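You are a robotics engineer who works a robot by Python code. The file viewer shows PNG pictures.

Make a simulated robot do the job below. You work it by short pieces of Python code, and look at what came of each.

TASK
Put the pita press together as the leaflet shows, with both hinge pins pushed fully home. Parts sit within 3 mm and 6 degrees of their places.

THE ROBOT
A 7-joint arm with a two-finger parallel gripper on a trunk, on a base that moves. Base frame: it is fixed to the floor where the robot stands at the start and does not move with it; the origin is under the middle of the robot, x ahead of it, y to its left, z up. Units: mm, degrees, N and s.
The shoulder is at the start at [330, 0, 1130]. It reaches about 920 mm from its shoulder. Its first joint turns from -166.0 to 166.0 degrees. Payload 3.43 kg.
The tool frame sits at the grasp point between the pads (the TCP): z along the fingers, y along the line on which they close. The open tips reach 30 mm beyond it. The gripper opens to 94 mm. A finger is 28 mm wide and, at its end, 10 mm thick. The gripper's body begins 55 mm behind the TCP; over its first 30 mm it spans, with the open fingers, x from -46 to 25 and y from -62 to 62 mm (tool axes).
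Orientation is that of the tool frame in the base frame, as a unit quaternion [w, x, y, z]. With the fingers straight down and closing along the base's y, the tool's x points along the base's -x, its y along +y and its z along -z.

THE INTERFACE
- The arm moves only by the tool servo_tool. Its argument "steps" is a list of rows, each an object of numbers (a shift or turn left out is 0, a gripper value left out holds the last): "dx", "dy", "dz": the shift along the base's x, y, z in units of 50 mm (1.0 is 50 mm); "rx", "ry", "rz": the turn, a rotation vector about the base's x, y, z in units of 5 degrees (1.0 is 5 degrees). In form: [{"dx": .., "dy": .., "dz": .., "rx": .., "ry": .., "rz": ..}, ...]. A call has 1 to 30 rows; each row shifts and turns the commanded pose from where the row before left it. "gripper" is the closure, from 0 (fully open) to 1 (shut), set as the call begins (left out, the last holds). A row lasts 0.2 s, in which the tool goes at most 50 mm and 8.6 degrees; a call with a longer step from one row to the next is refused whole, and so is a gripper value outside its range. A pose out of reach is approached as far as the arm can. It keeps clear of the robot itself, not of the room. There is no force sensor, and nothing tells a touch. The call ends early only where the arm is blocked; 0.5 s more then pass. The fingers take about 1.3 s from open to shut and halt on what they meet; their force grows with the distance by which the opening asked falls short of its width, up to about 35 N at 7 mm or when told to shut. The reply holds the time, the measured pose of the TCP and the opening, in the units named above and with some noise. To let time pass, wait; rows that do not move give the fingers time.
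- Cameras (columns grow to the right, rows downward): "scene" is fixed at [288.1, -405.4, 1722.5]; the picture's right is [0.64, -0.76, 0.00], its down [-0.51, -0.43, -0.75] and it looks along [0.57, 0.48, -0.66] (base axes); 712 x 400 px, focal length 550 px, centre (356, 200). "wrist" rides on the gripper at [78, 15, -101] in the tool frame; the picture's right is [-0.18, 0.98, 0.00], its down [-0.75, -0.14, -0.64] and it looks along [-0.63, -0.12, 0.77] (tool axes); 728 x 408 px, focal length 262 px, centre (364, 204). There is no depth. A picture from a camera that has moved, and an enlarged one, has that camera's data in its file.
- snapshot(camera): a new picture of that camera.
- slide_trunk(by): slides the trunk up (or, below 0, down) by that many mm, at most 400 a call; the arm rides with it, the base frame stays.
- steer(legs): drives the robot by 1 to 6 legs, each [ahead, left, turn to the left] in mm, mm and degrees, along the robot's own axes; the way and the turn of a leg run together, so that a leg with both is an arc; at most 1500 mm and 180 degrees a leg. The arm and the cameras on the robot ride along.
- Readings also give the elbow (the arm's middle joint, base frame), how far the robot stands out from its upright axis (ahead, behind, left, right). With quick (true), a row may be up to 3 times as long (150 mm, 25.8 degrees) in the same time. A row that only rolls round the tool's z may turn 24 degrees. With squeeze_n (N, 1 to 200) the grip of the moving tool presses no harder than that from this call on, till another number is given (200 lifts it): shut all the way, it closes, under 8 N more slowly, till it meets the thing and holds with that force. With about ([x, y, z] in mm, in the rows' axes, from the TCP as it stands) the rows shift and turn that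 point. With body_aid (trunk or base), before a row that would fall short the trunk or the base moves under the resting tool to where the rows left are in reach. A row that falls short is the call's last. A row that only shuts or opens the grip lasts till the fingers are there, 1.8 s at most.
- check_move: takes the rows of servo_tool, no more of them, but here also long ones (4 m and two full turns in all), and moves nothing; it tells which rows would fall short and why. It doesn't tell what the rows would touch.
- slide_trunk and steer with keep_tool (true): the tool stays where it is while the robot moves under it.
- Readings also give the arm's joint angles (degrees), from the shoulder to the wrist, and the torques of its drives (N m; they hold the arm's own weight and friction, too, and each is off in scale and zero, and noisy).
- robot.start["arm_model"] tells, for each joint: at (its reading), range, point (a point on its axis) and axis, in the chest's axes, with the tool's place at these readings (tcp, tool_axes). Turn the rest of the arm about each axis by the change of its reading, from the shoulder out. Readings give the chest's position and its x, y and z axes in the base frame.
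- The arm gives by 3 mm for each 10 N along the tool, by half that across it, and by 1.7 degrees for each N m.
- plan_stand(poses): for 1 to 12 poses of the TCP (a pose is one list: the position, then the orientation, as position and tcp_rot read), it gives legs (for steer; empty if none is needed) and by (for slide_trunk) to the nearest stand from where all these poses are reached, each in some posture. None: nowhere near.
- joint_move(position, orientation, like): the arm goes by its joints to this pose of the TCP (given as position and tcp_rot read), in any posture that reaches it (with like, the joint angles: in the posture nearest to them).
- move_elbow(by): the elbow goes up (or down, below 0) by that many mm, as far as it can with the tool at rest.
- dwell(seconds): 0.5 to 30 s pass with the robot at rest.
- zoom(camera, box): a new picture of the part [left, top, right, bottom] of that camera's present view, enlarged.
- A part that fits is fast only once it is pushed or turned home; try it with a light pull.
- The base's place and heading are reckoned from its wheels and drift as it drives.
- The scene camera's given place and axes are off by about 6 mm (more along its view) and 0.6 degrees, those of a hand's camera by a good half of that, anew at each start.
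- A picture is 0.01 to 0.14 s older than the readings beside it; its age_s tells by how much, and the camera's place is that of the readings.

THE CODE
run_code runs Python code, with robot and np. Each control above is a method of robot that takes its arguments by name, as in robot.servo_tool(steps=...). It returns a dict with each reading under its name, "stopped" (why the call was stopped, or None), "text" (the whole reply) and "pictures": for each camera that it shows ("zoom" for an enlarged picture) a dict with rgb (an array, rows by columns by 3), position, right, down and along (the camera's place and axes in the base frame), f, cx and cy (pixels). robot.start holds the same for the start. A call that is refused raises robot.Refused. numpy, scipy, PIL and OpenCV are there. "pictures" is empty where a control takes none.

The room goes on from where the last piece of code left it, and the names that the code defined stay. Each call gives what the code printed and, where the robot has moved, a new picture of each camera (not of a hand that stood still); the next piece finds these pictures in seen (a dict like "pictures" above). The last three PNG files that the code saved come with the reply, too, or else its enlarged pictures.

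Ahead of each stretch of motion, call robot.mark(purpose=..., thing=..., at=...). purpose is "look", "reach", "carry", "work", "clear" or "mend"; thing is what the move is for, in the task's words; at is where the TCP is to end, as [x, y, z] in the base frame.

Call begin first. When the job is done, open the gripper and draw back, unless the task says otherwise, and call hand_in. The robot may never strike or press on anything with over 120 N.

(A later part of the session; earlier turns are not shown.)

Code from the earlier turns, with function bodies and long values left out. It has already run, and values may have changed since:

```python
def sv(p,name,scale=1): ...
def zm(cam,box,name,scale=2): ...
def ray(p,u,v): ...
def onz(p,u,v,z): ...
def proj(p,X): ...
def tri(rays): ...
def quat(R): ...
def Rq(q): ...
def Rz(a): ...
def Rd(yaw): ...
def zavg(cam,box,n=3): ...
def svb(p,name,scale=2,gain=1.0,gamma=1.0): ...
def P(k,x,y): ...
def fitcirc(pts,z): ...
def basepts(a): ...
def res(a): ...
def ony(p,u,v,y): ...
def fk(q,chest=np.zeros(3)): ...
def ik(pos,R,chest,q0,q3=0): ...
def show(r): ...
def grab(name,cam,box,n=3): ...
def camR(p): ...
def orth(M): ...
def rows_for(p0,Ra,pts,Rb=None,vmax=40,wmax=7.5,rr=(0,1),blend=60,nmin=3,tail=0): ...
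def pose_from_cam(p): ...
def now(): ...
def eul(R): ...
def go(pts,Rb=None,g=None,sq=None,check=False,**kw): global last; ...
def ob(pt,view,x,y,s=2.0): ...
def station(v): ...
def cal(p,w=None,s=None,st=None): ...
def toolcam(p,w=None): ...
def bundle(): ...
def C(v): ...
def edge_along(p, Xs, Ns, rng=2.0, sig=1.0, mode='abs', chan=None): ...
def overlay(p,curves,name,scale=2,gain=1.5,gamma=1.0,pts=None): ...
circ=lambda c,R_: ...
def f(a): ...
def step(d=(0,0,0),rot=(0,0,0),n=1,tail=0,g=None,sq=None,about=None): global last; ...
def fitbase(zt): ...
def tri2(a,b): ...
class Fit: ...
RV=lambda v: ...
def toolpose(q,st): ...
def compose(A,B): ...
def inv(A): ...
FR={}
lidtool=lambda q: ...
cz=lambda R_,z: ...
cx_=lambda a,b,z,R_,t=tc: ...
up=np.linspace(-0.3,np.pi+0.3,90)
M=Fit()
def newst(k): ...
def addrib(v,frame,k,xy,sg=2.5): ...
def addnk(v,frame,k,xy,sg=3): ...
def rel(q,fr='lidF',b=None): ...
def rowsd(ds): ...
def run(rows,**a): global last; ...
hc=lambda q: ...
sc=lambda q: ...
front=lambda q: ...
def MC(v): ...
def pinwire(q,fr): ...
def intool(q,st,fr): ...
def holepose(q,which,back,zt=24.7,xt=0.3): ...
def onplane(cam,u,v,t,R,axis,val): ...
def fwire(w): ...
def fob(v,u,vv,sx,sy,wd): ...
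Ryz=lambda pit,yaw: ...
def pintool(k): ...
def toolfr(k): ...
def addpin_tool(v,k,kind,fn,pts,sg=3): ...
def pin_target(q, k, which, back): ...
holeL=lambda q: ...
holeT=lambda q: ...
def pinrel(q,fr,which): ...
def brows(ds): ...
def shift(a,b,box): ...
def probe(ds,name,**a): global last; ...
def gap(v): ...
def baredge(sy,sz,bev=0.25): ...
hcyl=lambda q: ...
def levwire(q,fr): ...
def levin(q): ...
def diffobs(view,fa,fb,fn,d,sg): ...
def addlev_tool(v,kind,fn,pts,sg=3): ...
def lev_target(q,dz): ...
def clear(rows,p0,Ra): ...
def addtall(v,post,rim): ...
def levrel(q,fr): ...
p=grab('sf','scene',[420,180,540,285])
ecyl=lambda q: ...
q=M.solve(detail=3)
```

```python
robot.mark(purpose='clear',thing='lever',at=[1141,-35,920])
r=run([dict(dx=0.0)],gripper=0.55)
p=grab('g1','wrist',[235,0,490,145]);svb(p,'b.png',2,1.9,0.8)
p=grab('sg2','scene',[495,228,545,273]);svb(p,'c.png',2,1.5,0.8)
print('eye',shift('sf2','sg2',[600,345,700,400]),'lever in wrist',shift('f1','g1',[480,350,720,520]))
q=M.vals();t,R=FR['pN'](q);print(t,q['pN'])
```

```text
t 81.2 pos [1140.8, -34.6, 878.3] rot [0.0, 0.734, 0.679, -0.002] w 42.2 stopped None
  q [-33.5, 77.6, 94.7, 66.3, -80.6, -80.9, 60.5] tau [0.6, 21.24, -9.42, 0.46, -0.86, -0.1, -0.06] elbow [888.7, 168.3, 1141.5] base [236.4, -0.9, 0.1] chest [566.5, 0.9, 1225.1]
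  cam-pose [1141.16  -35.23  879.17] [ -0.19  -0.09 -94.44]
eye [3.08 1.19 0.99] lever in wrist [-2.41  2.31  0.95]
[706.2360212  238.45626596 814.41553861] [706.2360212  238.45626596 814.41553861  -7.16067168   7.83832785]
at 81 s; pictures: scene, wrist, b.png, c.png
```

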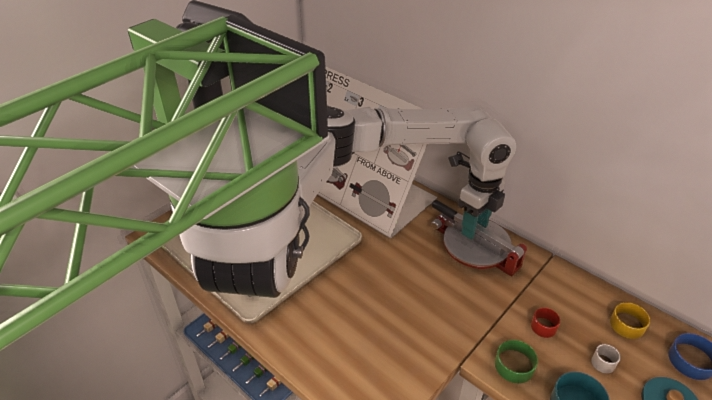

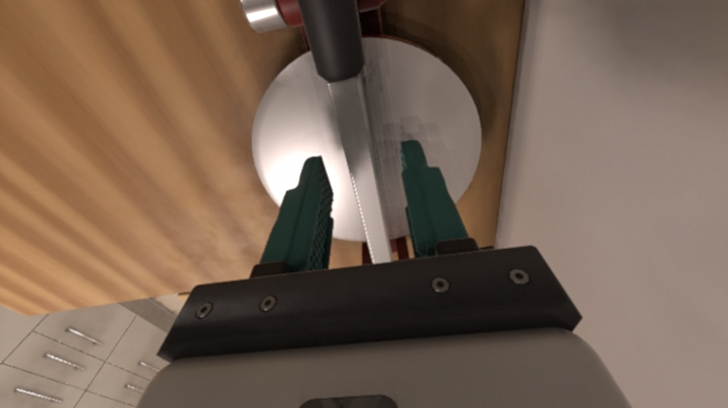

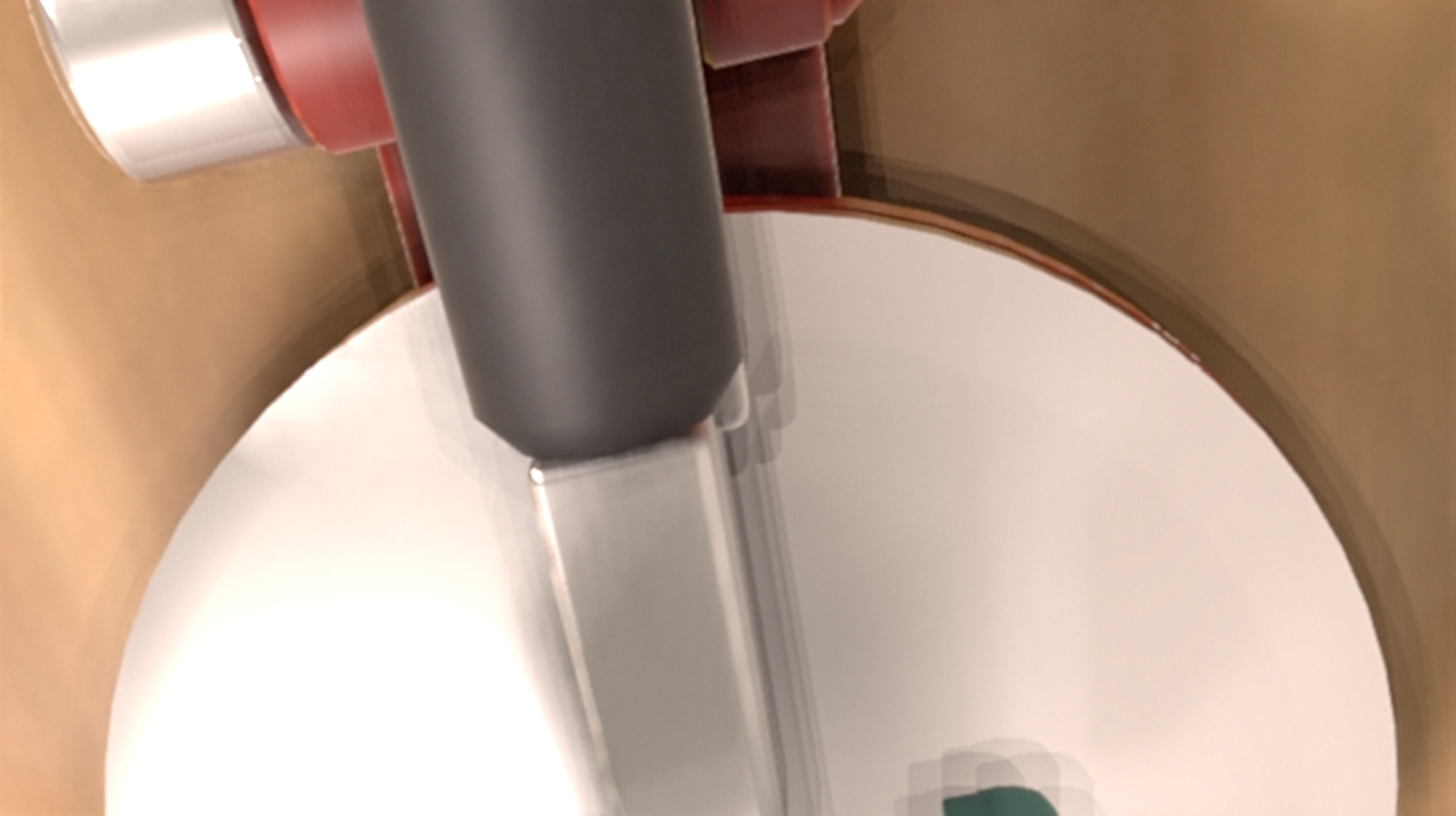

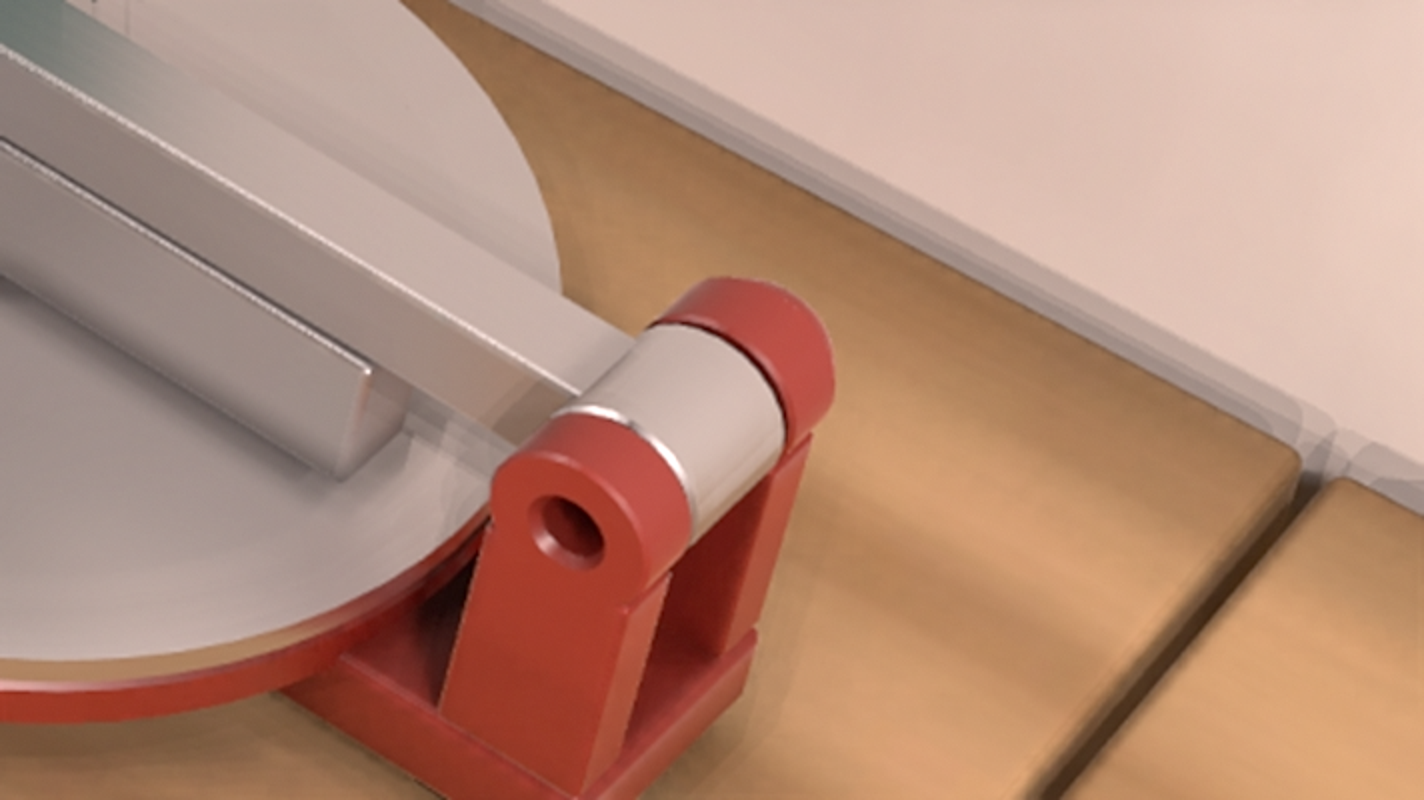

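```python
path=[[1141,-35,928],[1000,0,915],[714.1,237.5,895],[714.1,237.5,838.5]]
p0,Ra=now();rows=rows_for(p0,Ra,path,Rd(-7.2),rr=(0.09,0.85),vmax=38,blend=50)
c=robot.check_move(steps=rows);print(len(rows),c['text'])
if 'every row' in c['text']:
    robot.mark(purpose='reach',thing='second hinge pin',at=[714,237,836])
    r=run(rows)
    p=grab('h1','wrist',[305,125,445,245]);svb(p,'a.png',2,1.7)
    p=grab('sh','scene',[420,190,540,285]);svb(p,'b.png',2,1.5,0.8)
    p=grab('sh2','scene',[495,228,545,273]);print(shift('sg2','sh2',[600,345,700,400]))
```

```text
25 every row is in reach
t 86.5 pos [714.3, 237.8, 837.8] rot [0.002, 0.063, 0.998, 0.003] w 42.2 stopped None
  q [-121.2, 78.8, 116.1, 126.4, -64.6, -76.4, -3.4] tau [0.46, 13.69, -7.86, 2.23, -0.73, -0.15, -0.11] elbow [411.6, 327.3, 1136.1] base [236.4, -0.9, 0.1] chest [568.1, 1.2, 1224.7]
  cam-pose [714.09 236.65 838.19] [ 0.13 -0.09 -7.2 ]
[-0.11 -0.08  1.  ]
at 87 s; pictures: scene, wrist, a.png, b.png
```

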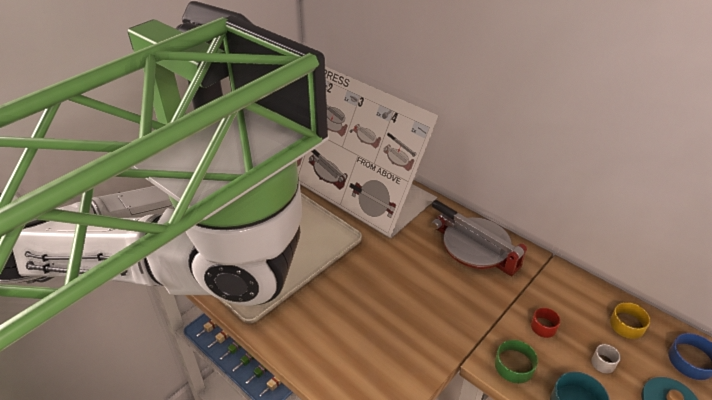

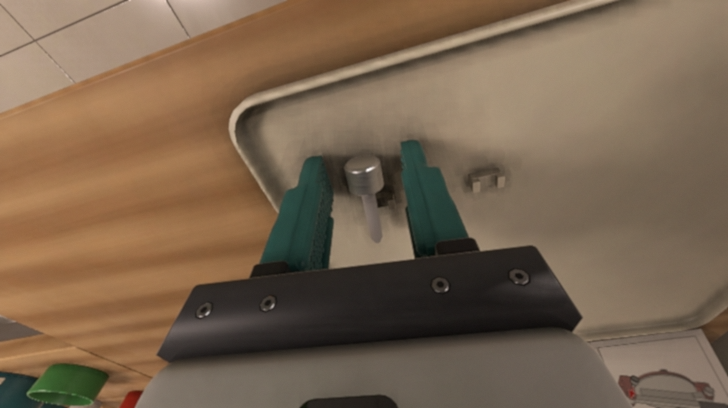

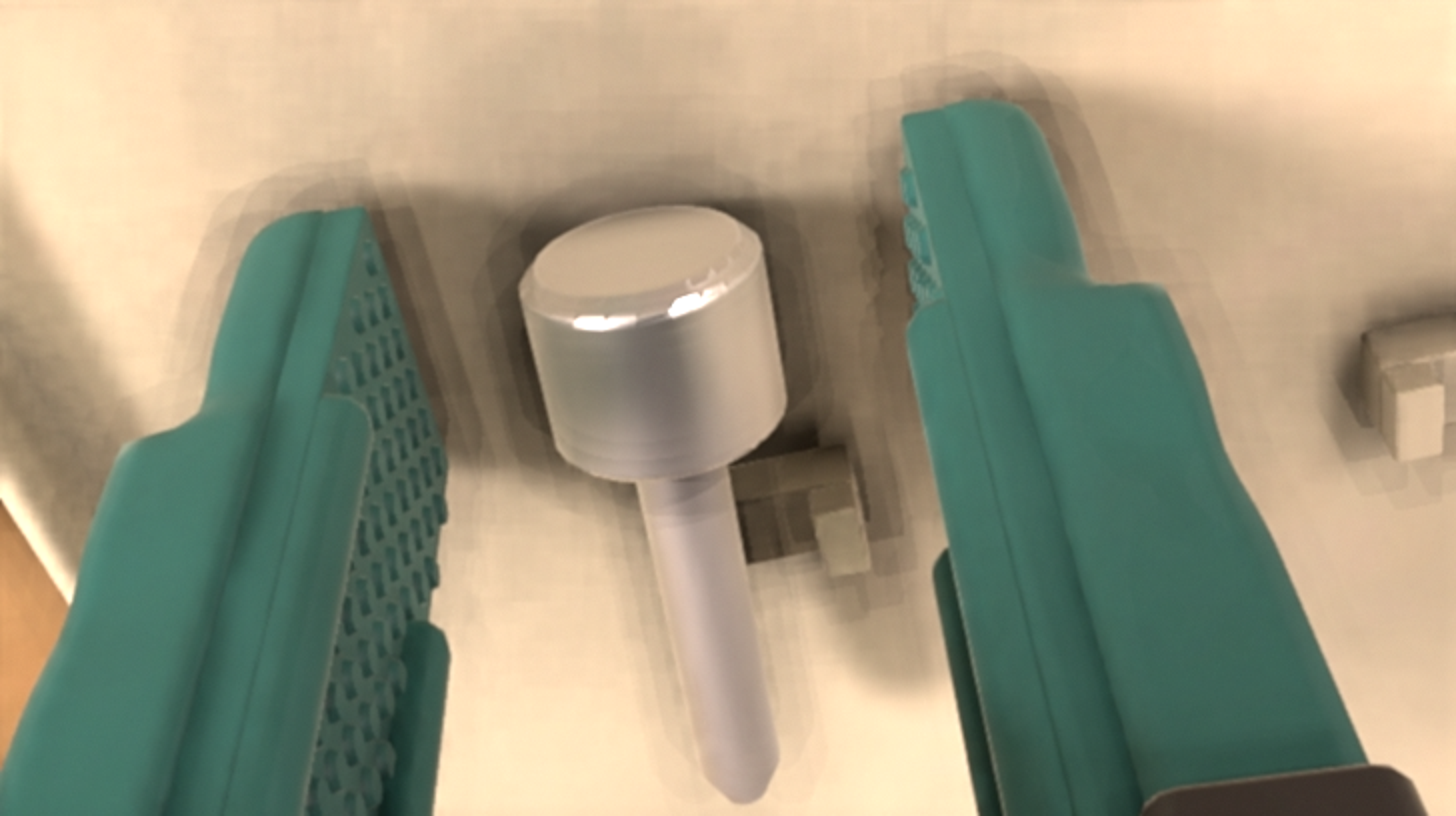

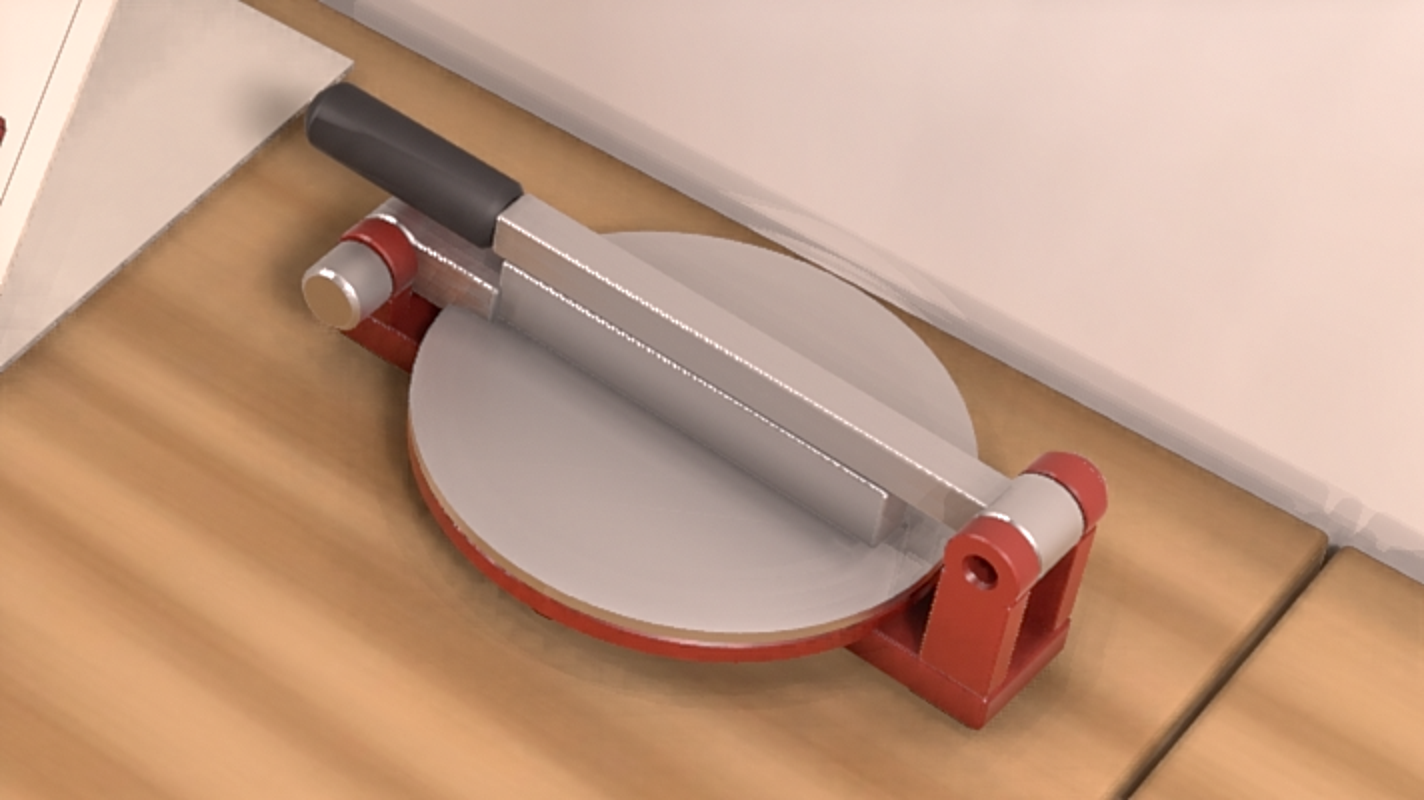

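```python
newst('h')
M.add('h1','pt','pN',lambda q:[0,0,0],[638,252],3);M.add('h1','cyl','pN',hc,[(526,330),(553,435),(767,280),(786,395)],3)
M.add('h1','cyl','pN',sc,[(641,510),(700,750),(731,490),(777,740)],3)
M.add('h1','cv','pN',lambda q:cx_(q['Lp'],0,0,2,up),[(746,803)],4)
M.add('h1','cv','pN',lambda q:cx_(q['Lh'],0,0,q['Rh']-.3,up),[(650,481),(590,473),(750,452)],4)
M.add('h1','cv','pN',lambda q:cx_(0,0,0,8.55),[(675,206),(533,272),(742,233),(610,298)],4)
M.add('h1','pt','world',lambda q:q['cRp'],(841,543),4);M.add('h1','pt','world',lambda q:q['cLm'],(1419,423),4)
q=M.solve(detail=3);M.rep('pN','sth');print(*M.err(lambda q:intool(q,'h','pN')));print('tips above floor',M.err(lambda q:toolpose(q,'h')[0][2]-q['fg'][1]-(q['pL'][2]-10)), 'before (O)',M.err(lambda q:toolpose(q,'O')[0][2]-q['fg'][1]-(q['pL'][2]-10)))
```

```text
rms 0.48 n 904
pN [706.08 238.28 814.33  -7.04   7.78] [0.51 0.36 0.87 0.24 0.63]
sth [ 0.67  0.77  0.29  0.01 -0.01 -0.02] [0.46 0.34 0.52 0.12 0.12 0.11]
[ 8.76 -0.29 24.13  0.2  -7.66] [0.49 0.14 0.91 0.23 0.62]
tips above floor (array([4.03]), array([0.73])) before (O) (array([3.22]), array([0.76]))
at 87 s; pictures: none, as the robot has not moved
```

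```python
r=step((-0.6,-0.2,-3.3),(0,0,0),n=1,tail=6,g=1.0,sq=16)
p=grab('i1','wrist',[305,135,445,255],2);svb(p,'a.png',2,1.7)
if 15<r['width']<22:
    robot.mark(purpose='carry',thing='second hinge pin to the tall fork',at=[1062,-138,877])
    r=run(rowsd([(0,0,1),(0,0,2),(0,0,3),(0,0,3),(0,0,2)]))
    p=grab('j1','wrist',[305,135,445,255],2);svb(p,'b.png',2,1.7)
    print(shift('i1','j1',[540,140,740,450]))
```

```text
t 88.7 pos [713.2, 237.5, 836.1] rot [0.001, 0.064, 0.998, 0.001] w 18.4 stopped None
  q [-121.3, 78.5, 116.5, 126.1, -64.4, -76.2, -3.2] tau [-0.46, 12.89, -7.65, 1.9, -0.71, -0.15, -0.1] elbow [409.1, 327.6, 1133.1] base [236.4, -0.9, 0.1] chest [568.1, 1.2, 1224.8]
  cam-pose [714.61 236.52 834.08] [ 0.04 -0.14 -7.32]
t 90.2 pos [712.9, 235.8, 844.9] rot [0.002, 0.063, 0.998, 0.001] w 18.4 stopped None
  q [-121.3, 79.3, 115.4, 127.1, -65.4, -77.0, -3.7] tau [0.76, 13.74, -8.01, 1.95, -0.92, -0.3, -0.06] elbow [408.8, 328.3, 1140.9] base [236.4, -0.9, 0.1] chest [568.1, 1.2, 1224.8]
  cam-pose [714.76 236.23 845.02] [ 0.12 -0.04 -7.29]
[ 0.02 -0.36  0.92]
at 90 s; pictures: scene, wrist, a.png, b.png
```

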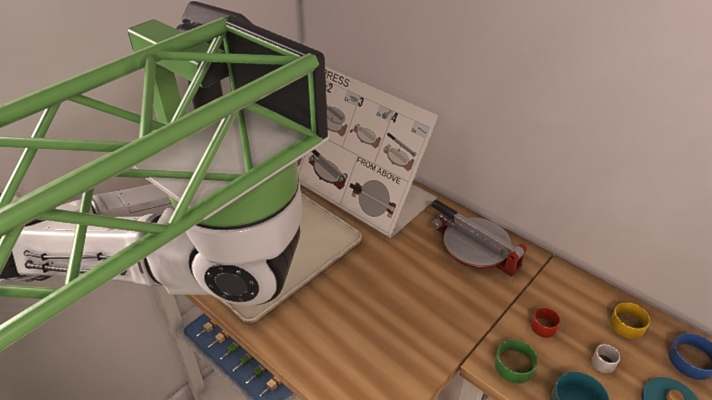

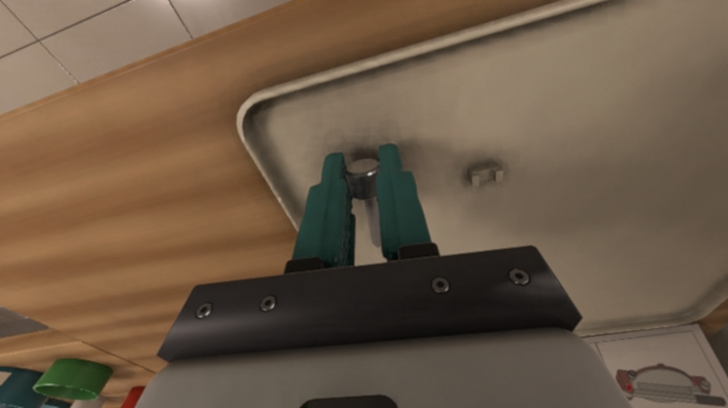

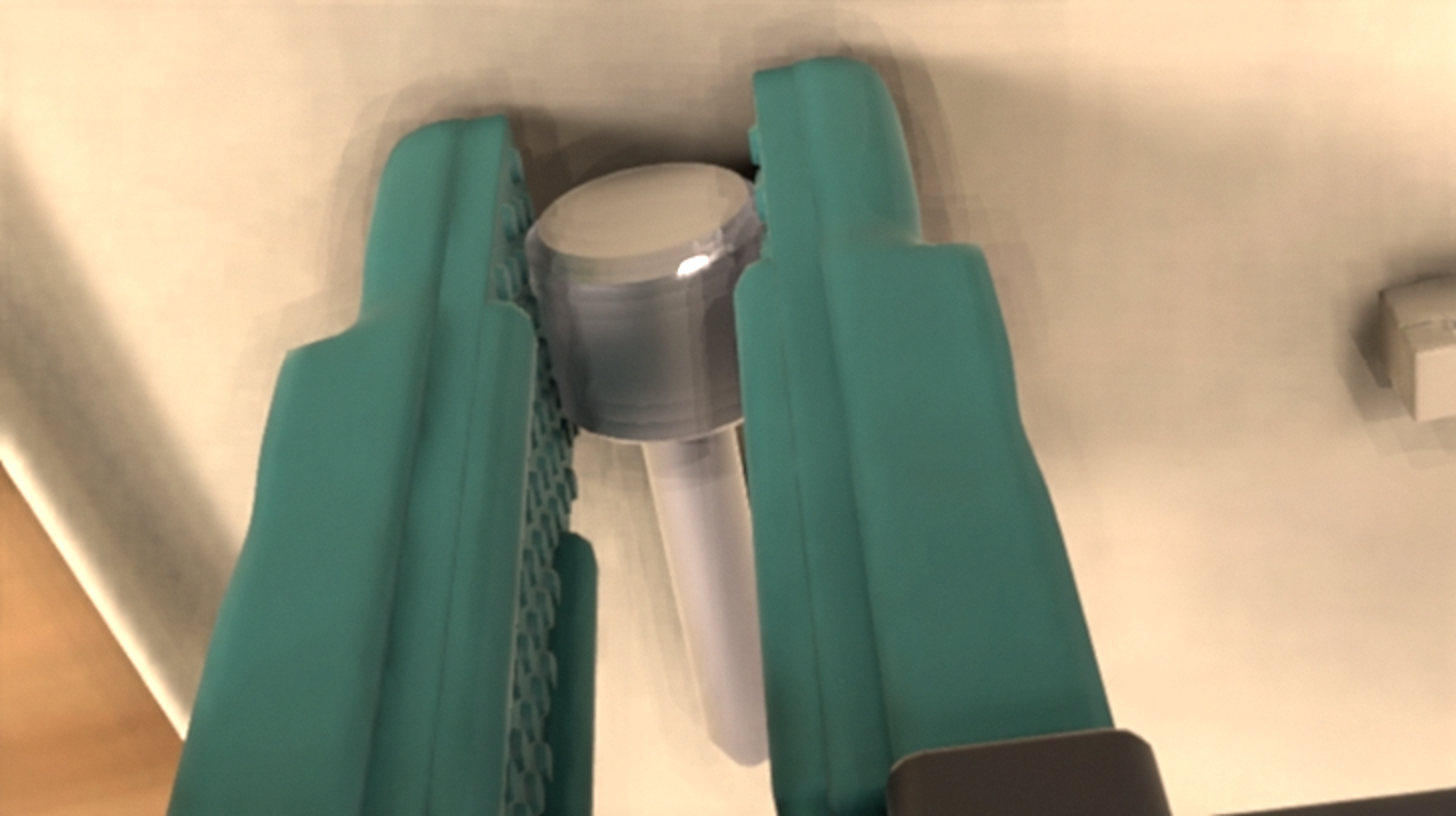

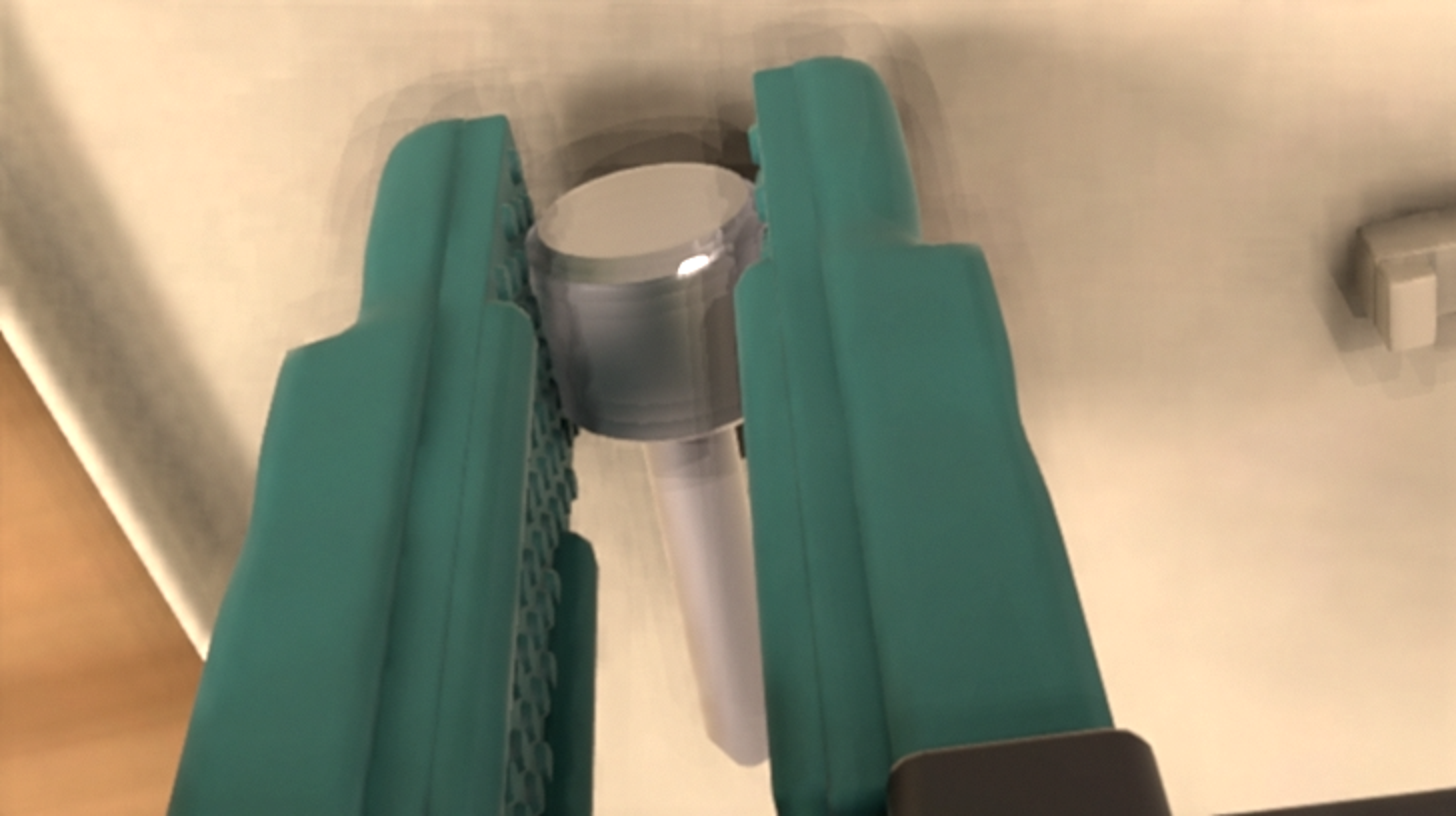

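```python
M.p('pt2',[8.3,0,21,0,7.7],[2,1,1.5,1,0.8])
addpin_tool('j1','pt2','pt',lambda q:[0,0,0],[644,210])
addpin_tool('j1','pt2','cv',lambda q:cx_(0,0,0,8.55),[(680,163),(539,230),(748,192),(615,257)],4)
addpin_tool('j1','pt2','cyl',hc,[(534,285),(560,400)])
addpin_tool('j1','pt2','cyl',sc,[(647,470),(707,725),(737,450),(750,520)])
addpin_tool('j1','pt2','cv',lambda q:cx_(q['Lp'],0,0,2,up),[(752,766)],4)
addpin_tool('j1','pt2','cv',lambda q:cx_(q['Lh'],0,0,q['Rh']-.3,up),[(660,441),(595,432),(735,425)],4)
q=M.solve(detail=3);M.rep('pt2')
def pin_target2(q,k,back):
    B=FR['base2'](q);Pp=(np.array([-q['wb']-back-q['Lp'],-q['L'],q['ht']]),np.eye(3))
    return compose(compose(B,Pp),inv(pintool(k)(q)))
tg,Rg_=pin_target2(q,'pt2',9);print(tg,eul(Rg_))
path=[[716,235,872],[965,-125,876],list(tg)]
p0,Ra=now();rows=rows_for(p0,Ra,path,Rg_,vmax=28,blend=60,rr=(0.1,0.9))
c=robot.check_move(steps=rows);print(len(rows),c['text'])
if 'every row' in c['text']:
    r=run(rows)
    p=grab('k0','wrist',None)
    p=grab('k1','wrist',[305,135,445,275]);svb(p,'a.png',2,1.9,0.8)
    p=grab('sk2','scene',[462,240,532,300]);svb(p,'b.png',2,1.6,0.8)
    p=grab('k2','wrist',[345,220,405,270]);svb(p,'c.png',2,2.0,0.8)
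```

```text
rms 0.48 n 925
pt2 [ 7.94  0.12 21.38  0.09  8.04] [0.62 0.18 0.93 0.3  0.55]
[1057.16286532 -138.21102503  877.15945048] [-0.01  8.04 -4.54]
25 every row is in reach
t 95.4 pos [1056.1, -135.7, 878.3] rot [-0.071, 0.04, 0.997, 0.001] w 18.4 stopped None
  q [-27.6, 67.2, 84.0, 77.4, -72.2, -96.2, -44.2] tau [0.39, 19.91, -9.48, 2.42, -0.95, -0.25, -0.15] elbow [892.2, 128.6, 1087.1] base [236.4, -0.9, 0.1] chest [567.5, 0.3, 1227.6]
  cam-pose [1056.33 -138.8   878.23] [-0.15  8.03 -4.52]
at 95 s; pictures: scene, wrist, a.png, b.png, c.png
```

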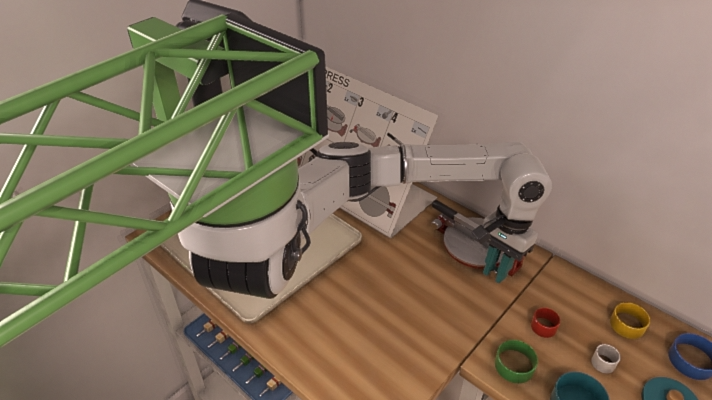

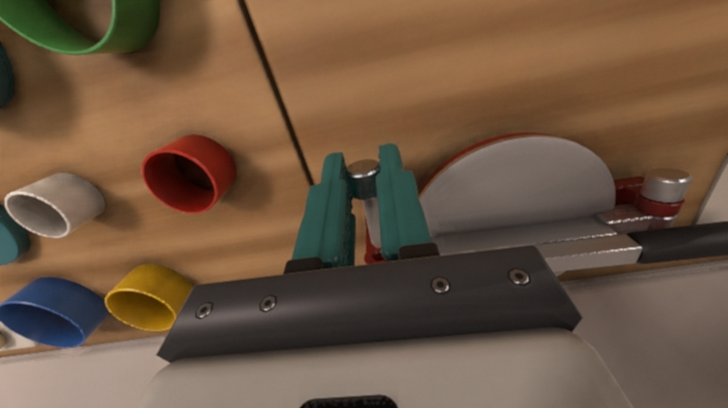

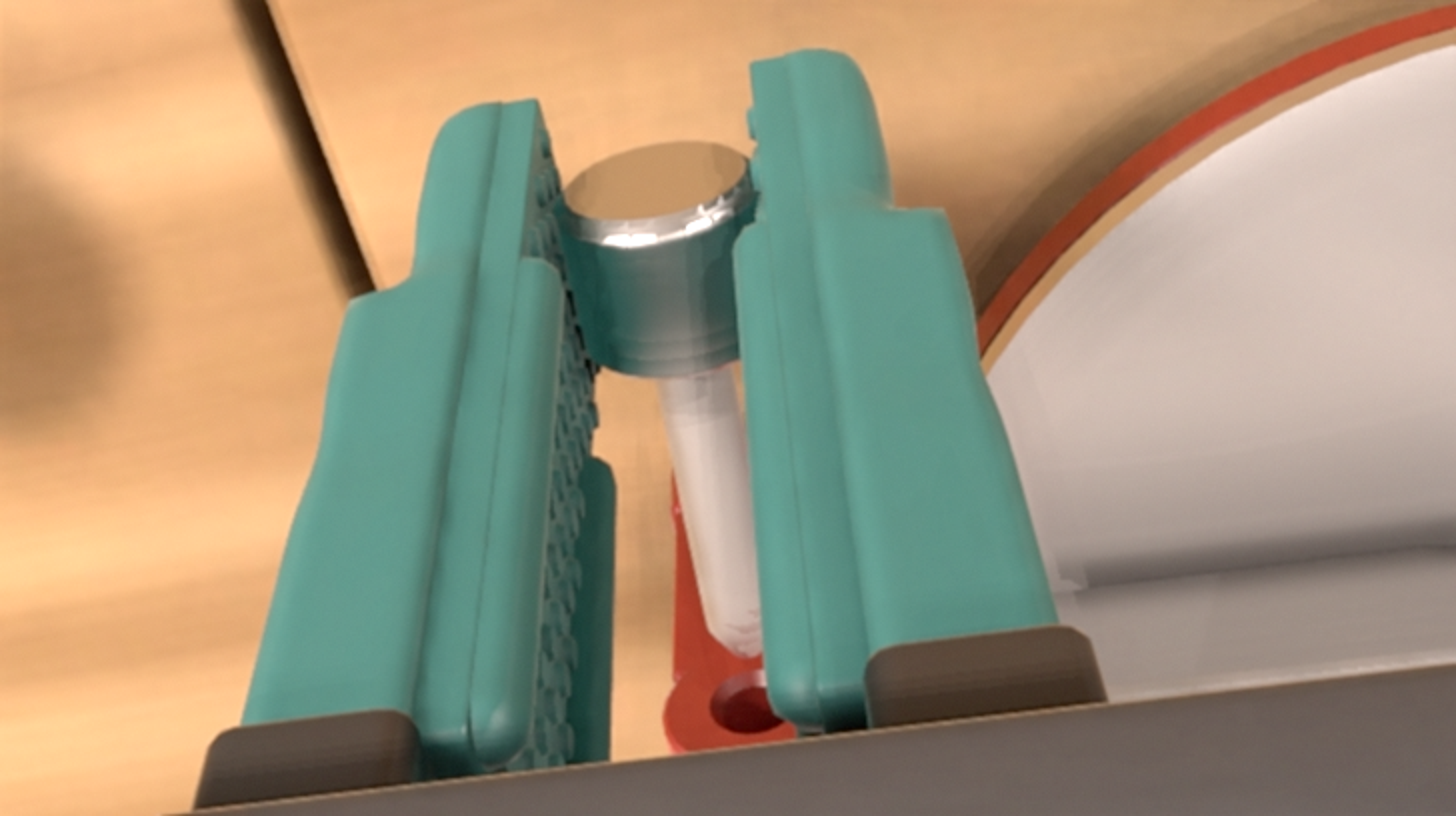

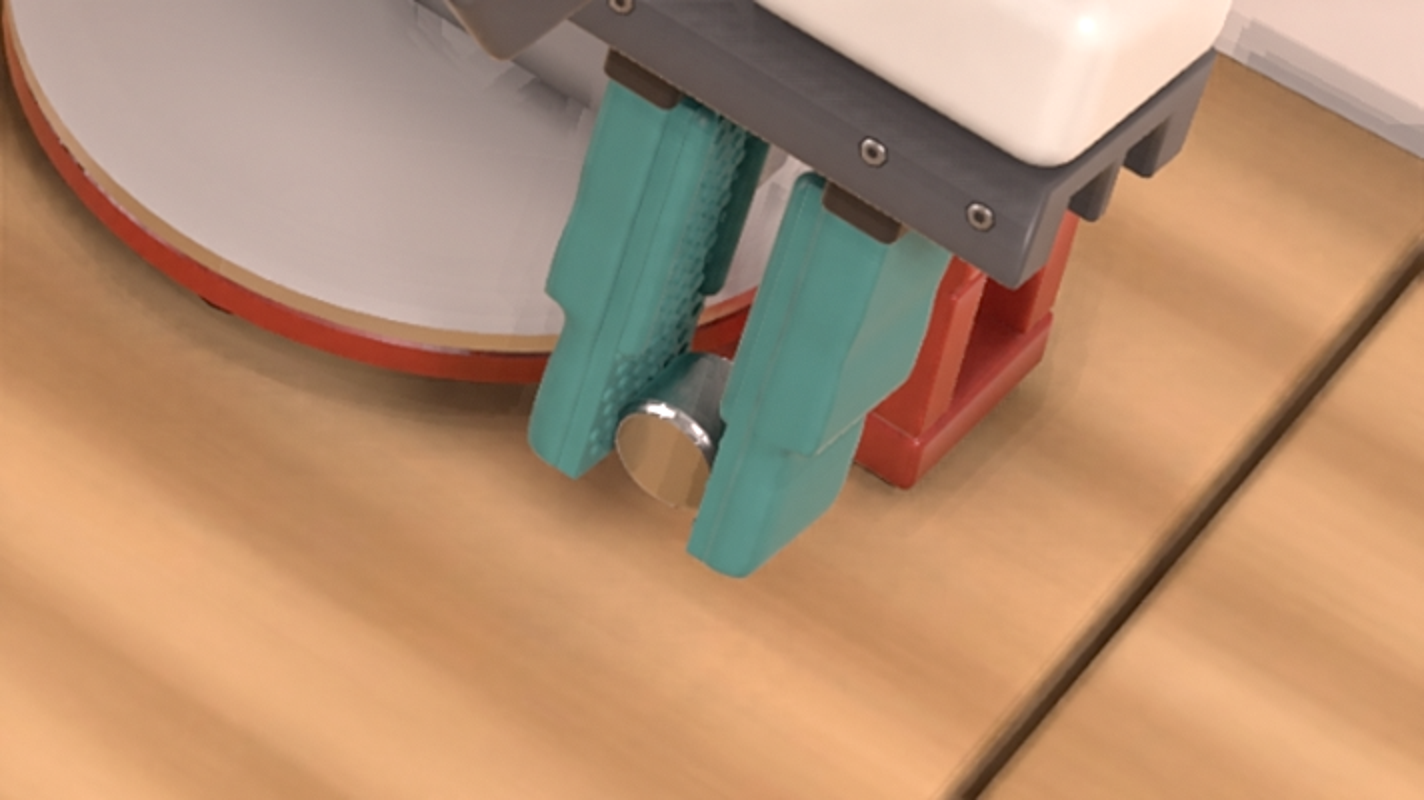

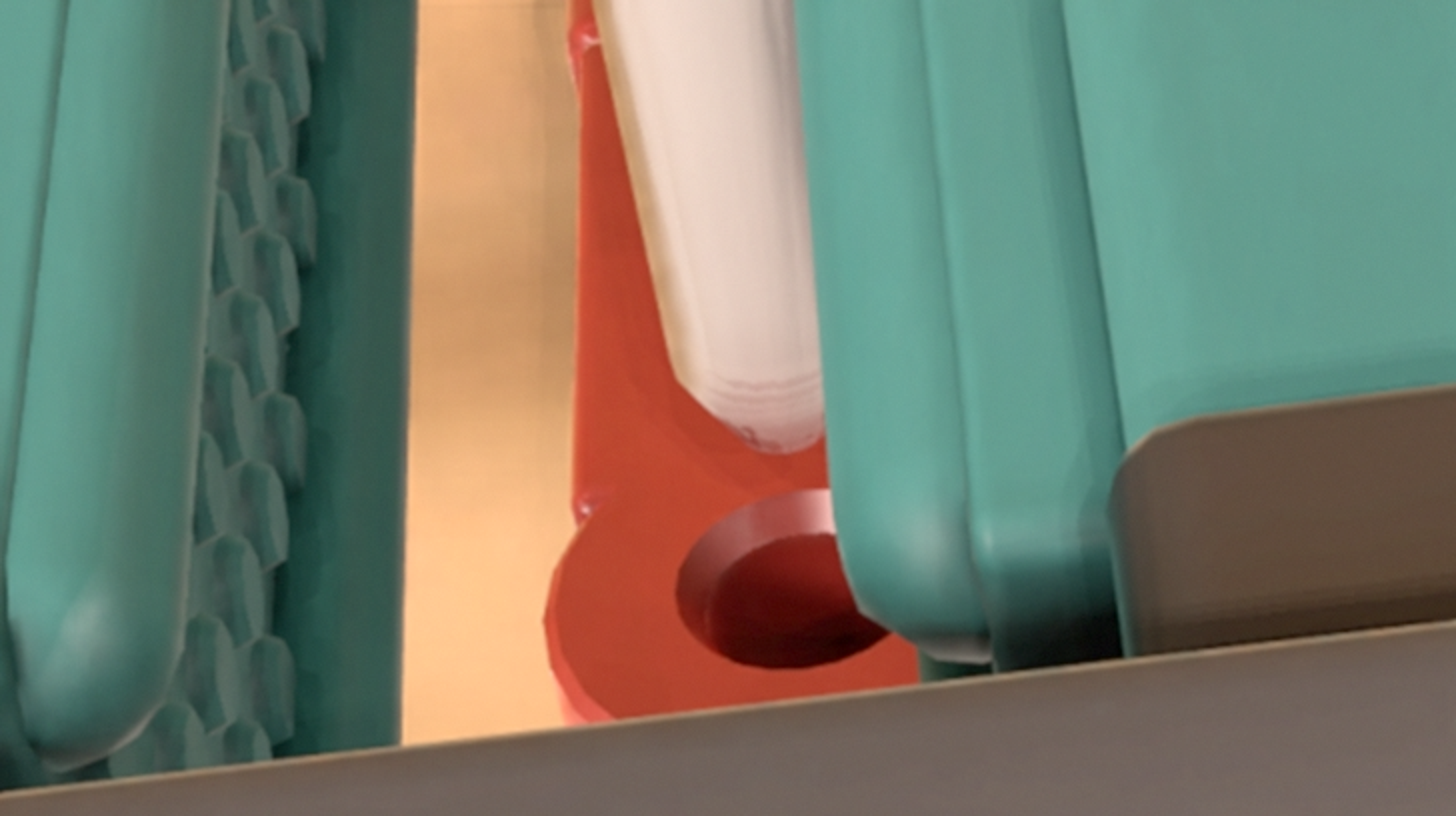

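```python
newst('k');FR['toolk']=lambda q:toolpose(q,'k');FR['pink']=lambda q:compose(toolpose(q,'k'),pintool('pt2')(q))
M.add('k2','cv','base2',holeT,[(676,595),(710,529),(770,497),(820,489),(705,647),(780,669),(850,657),(885,637)],4)
M.add('sk2','pt','toolk',lambda q:[q['scr'][0],-q['scr'][3],q['scr'][1]],[873,151],2.5);M.add('sk2','pt','toolk',lambda q:[q['scr'][0],-q['scr'][2],q['scr'][1]],[980,216],2.5)
M.add('sk2','cv','pink',lambda q:cx_(0,0,0,8.55),[(618,438),(650,414),(680,509),(640,486),(700,447)],4)
M.add('sk2','pt','toolk',lambda q:[q['fg'][0],(18.4+q['dl'])/2,q['fg'][1]],[576,478],4);M.add('sk2','pt','toolk',lambda q:[q['fg'][0],-(18.4+q['dl'])/2,q['fg'][1]],[687,551],4)
addpin_tool('k2','pt2','cv',lambda q:cx_(q['Lp'],0,0,2,up),[(782,453)],6);addpin_tool('k2','pt2','cyl',sc,[(597,20),(672,365)],5)
addpin_tool('T2','pt1','cv',lambda q:cx_(q['Lp'],0,0,2,up),[(775,332)],6)
M.add('k1','cv','lidB2',lambda q:cz(q['Rd'],q['td']),[(995,365),(1150,199),(1300,104),(1450,48)],4)
q=M.solve(detail=3);M.rep('pt2','stk')
def pinrel2(q,fr):
    A=compose(inv(FR['base2'](q)),FR[fr](q));h=np.array([-q['wb'],-q['L'],q['ht']])
    return np.r_[A[0]+A[1]@[q['Lp'],0,0]-h,A[0]-h,np.degrees(A[1][1:,0])]
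print(*M.err(lambda q:pinrel2(q,'pink')),sep='\n');print('first pin was',pinrel(q,'pinT',1).round(2))
p=grab('k3','wrist',[600,155,721,235]);svb(p,'a.png',2,2.0,0.8)
```

```text
rms 0.48 n 960
pt2 [ 7.62  0.06 21.82  0.06  8.26] [0.49 0.15 0.78 0.23 0.45]
stk [-0.23  1.27  0.24 -0.03  0.01  0.04] [0.47 0.36 0.52 0.11 0.1  0.1 ]
[ -9.77   0.78   1.19 -66.7    0.75   0.97   0.03   0.22]
[0.61 0.2  0.74 0.53 0.21 0.77 0.25 0.45]
first pin was [ -7.65   0.49  -1.36 -64.59   0.45  -1.42   0.03   0.06]
at 95 s; pictures: a.png
```

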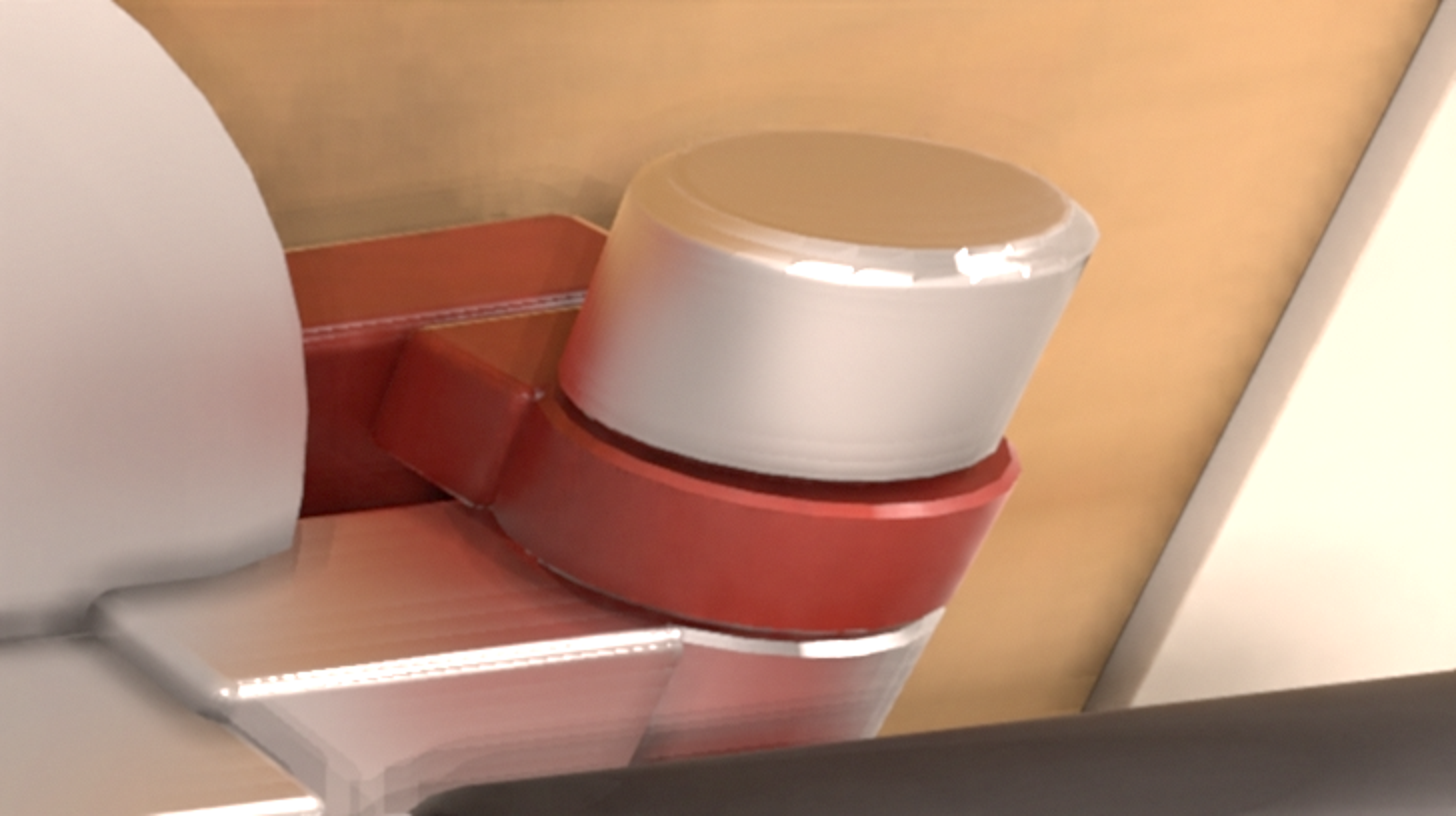

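```python
ax=Rz(q['bp'][3]+q['db'][2])
robot.mark(purpose='work',thing='push the second hinge pin through fork and lever eye',at=[1097,-141,877])
r=run(brows([(1.8,-0.75,-1.1),(3.5,0,0),(3.5,0,0),(3.5,0,0),(3,0,0),(3,0,0),(1.7,0,0)]))
p=grab('l1','wrist',[305,135,445,275]);svb(p,'a.png',2,1.9,0.8)
p=grab('sl','scene',[420,190,540,285]);svb(p,'b.png',2,1.5,0.8)
print('handle',shift('sh','sl',[300,75,420,170]),'pin1',shift('sh','sl',[295,235,400,335]),'pin in hand',shift('k1','l1',[565,135,735,380]))
```

```text
t 97.1 pos [1073.6, -139.6, 877.1] rot [-0.071, 0.04, 0.997, 0.002] w 18.4 stopped None
  q [-25.2, 67.7, 82.8, 72.1, -72.1, -95.7, -41.3] tau [0.82, 21.08, -9.86, 2.51, -1.07, -0.09, -0.03] elbow [893.7, 115.7, 1089.6] base [236.4, -0.9, 0.1] chest [567.5, 0.4, 1227.5]
  cam-pose [1076.17 -140.22  877.68] [-0.16  8.08 -4.44]
handle [ 0.04 -0.04  1.  ] pin1 [-0.05  0.01  1.  ] pin in hand [-0.04 -0.06  0.98]
at 97 s; pictures: scene, wrist, a.png, b.png
```

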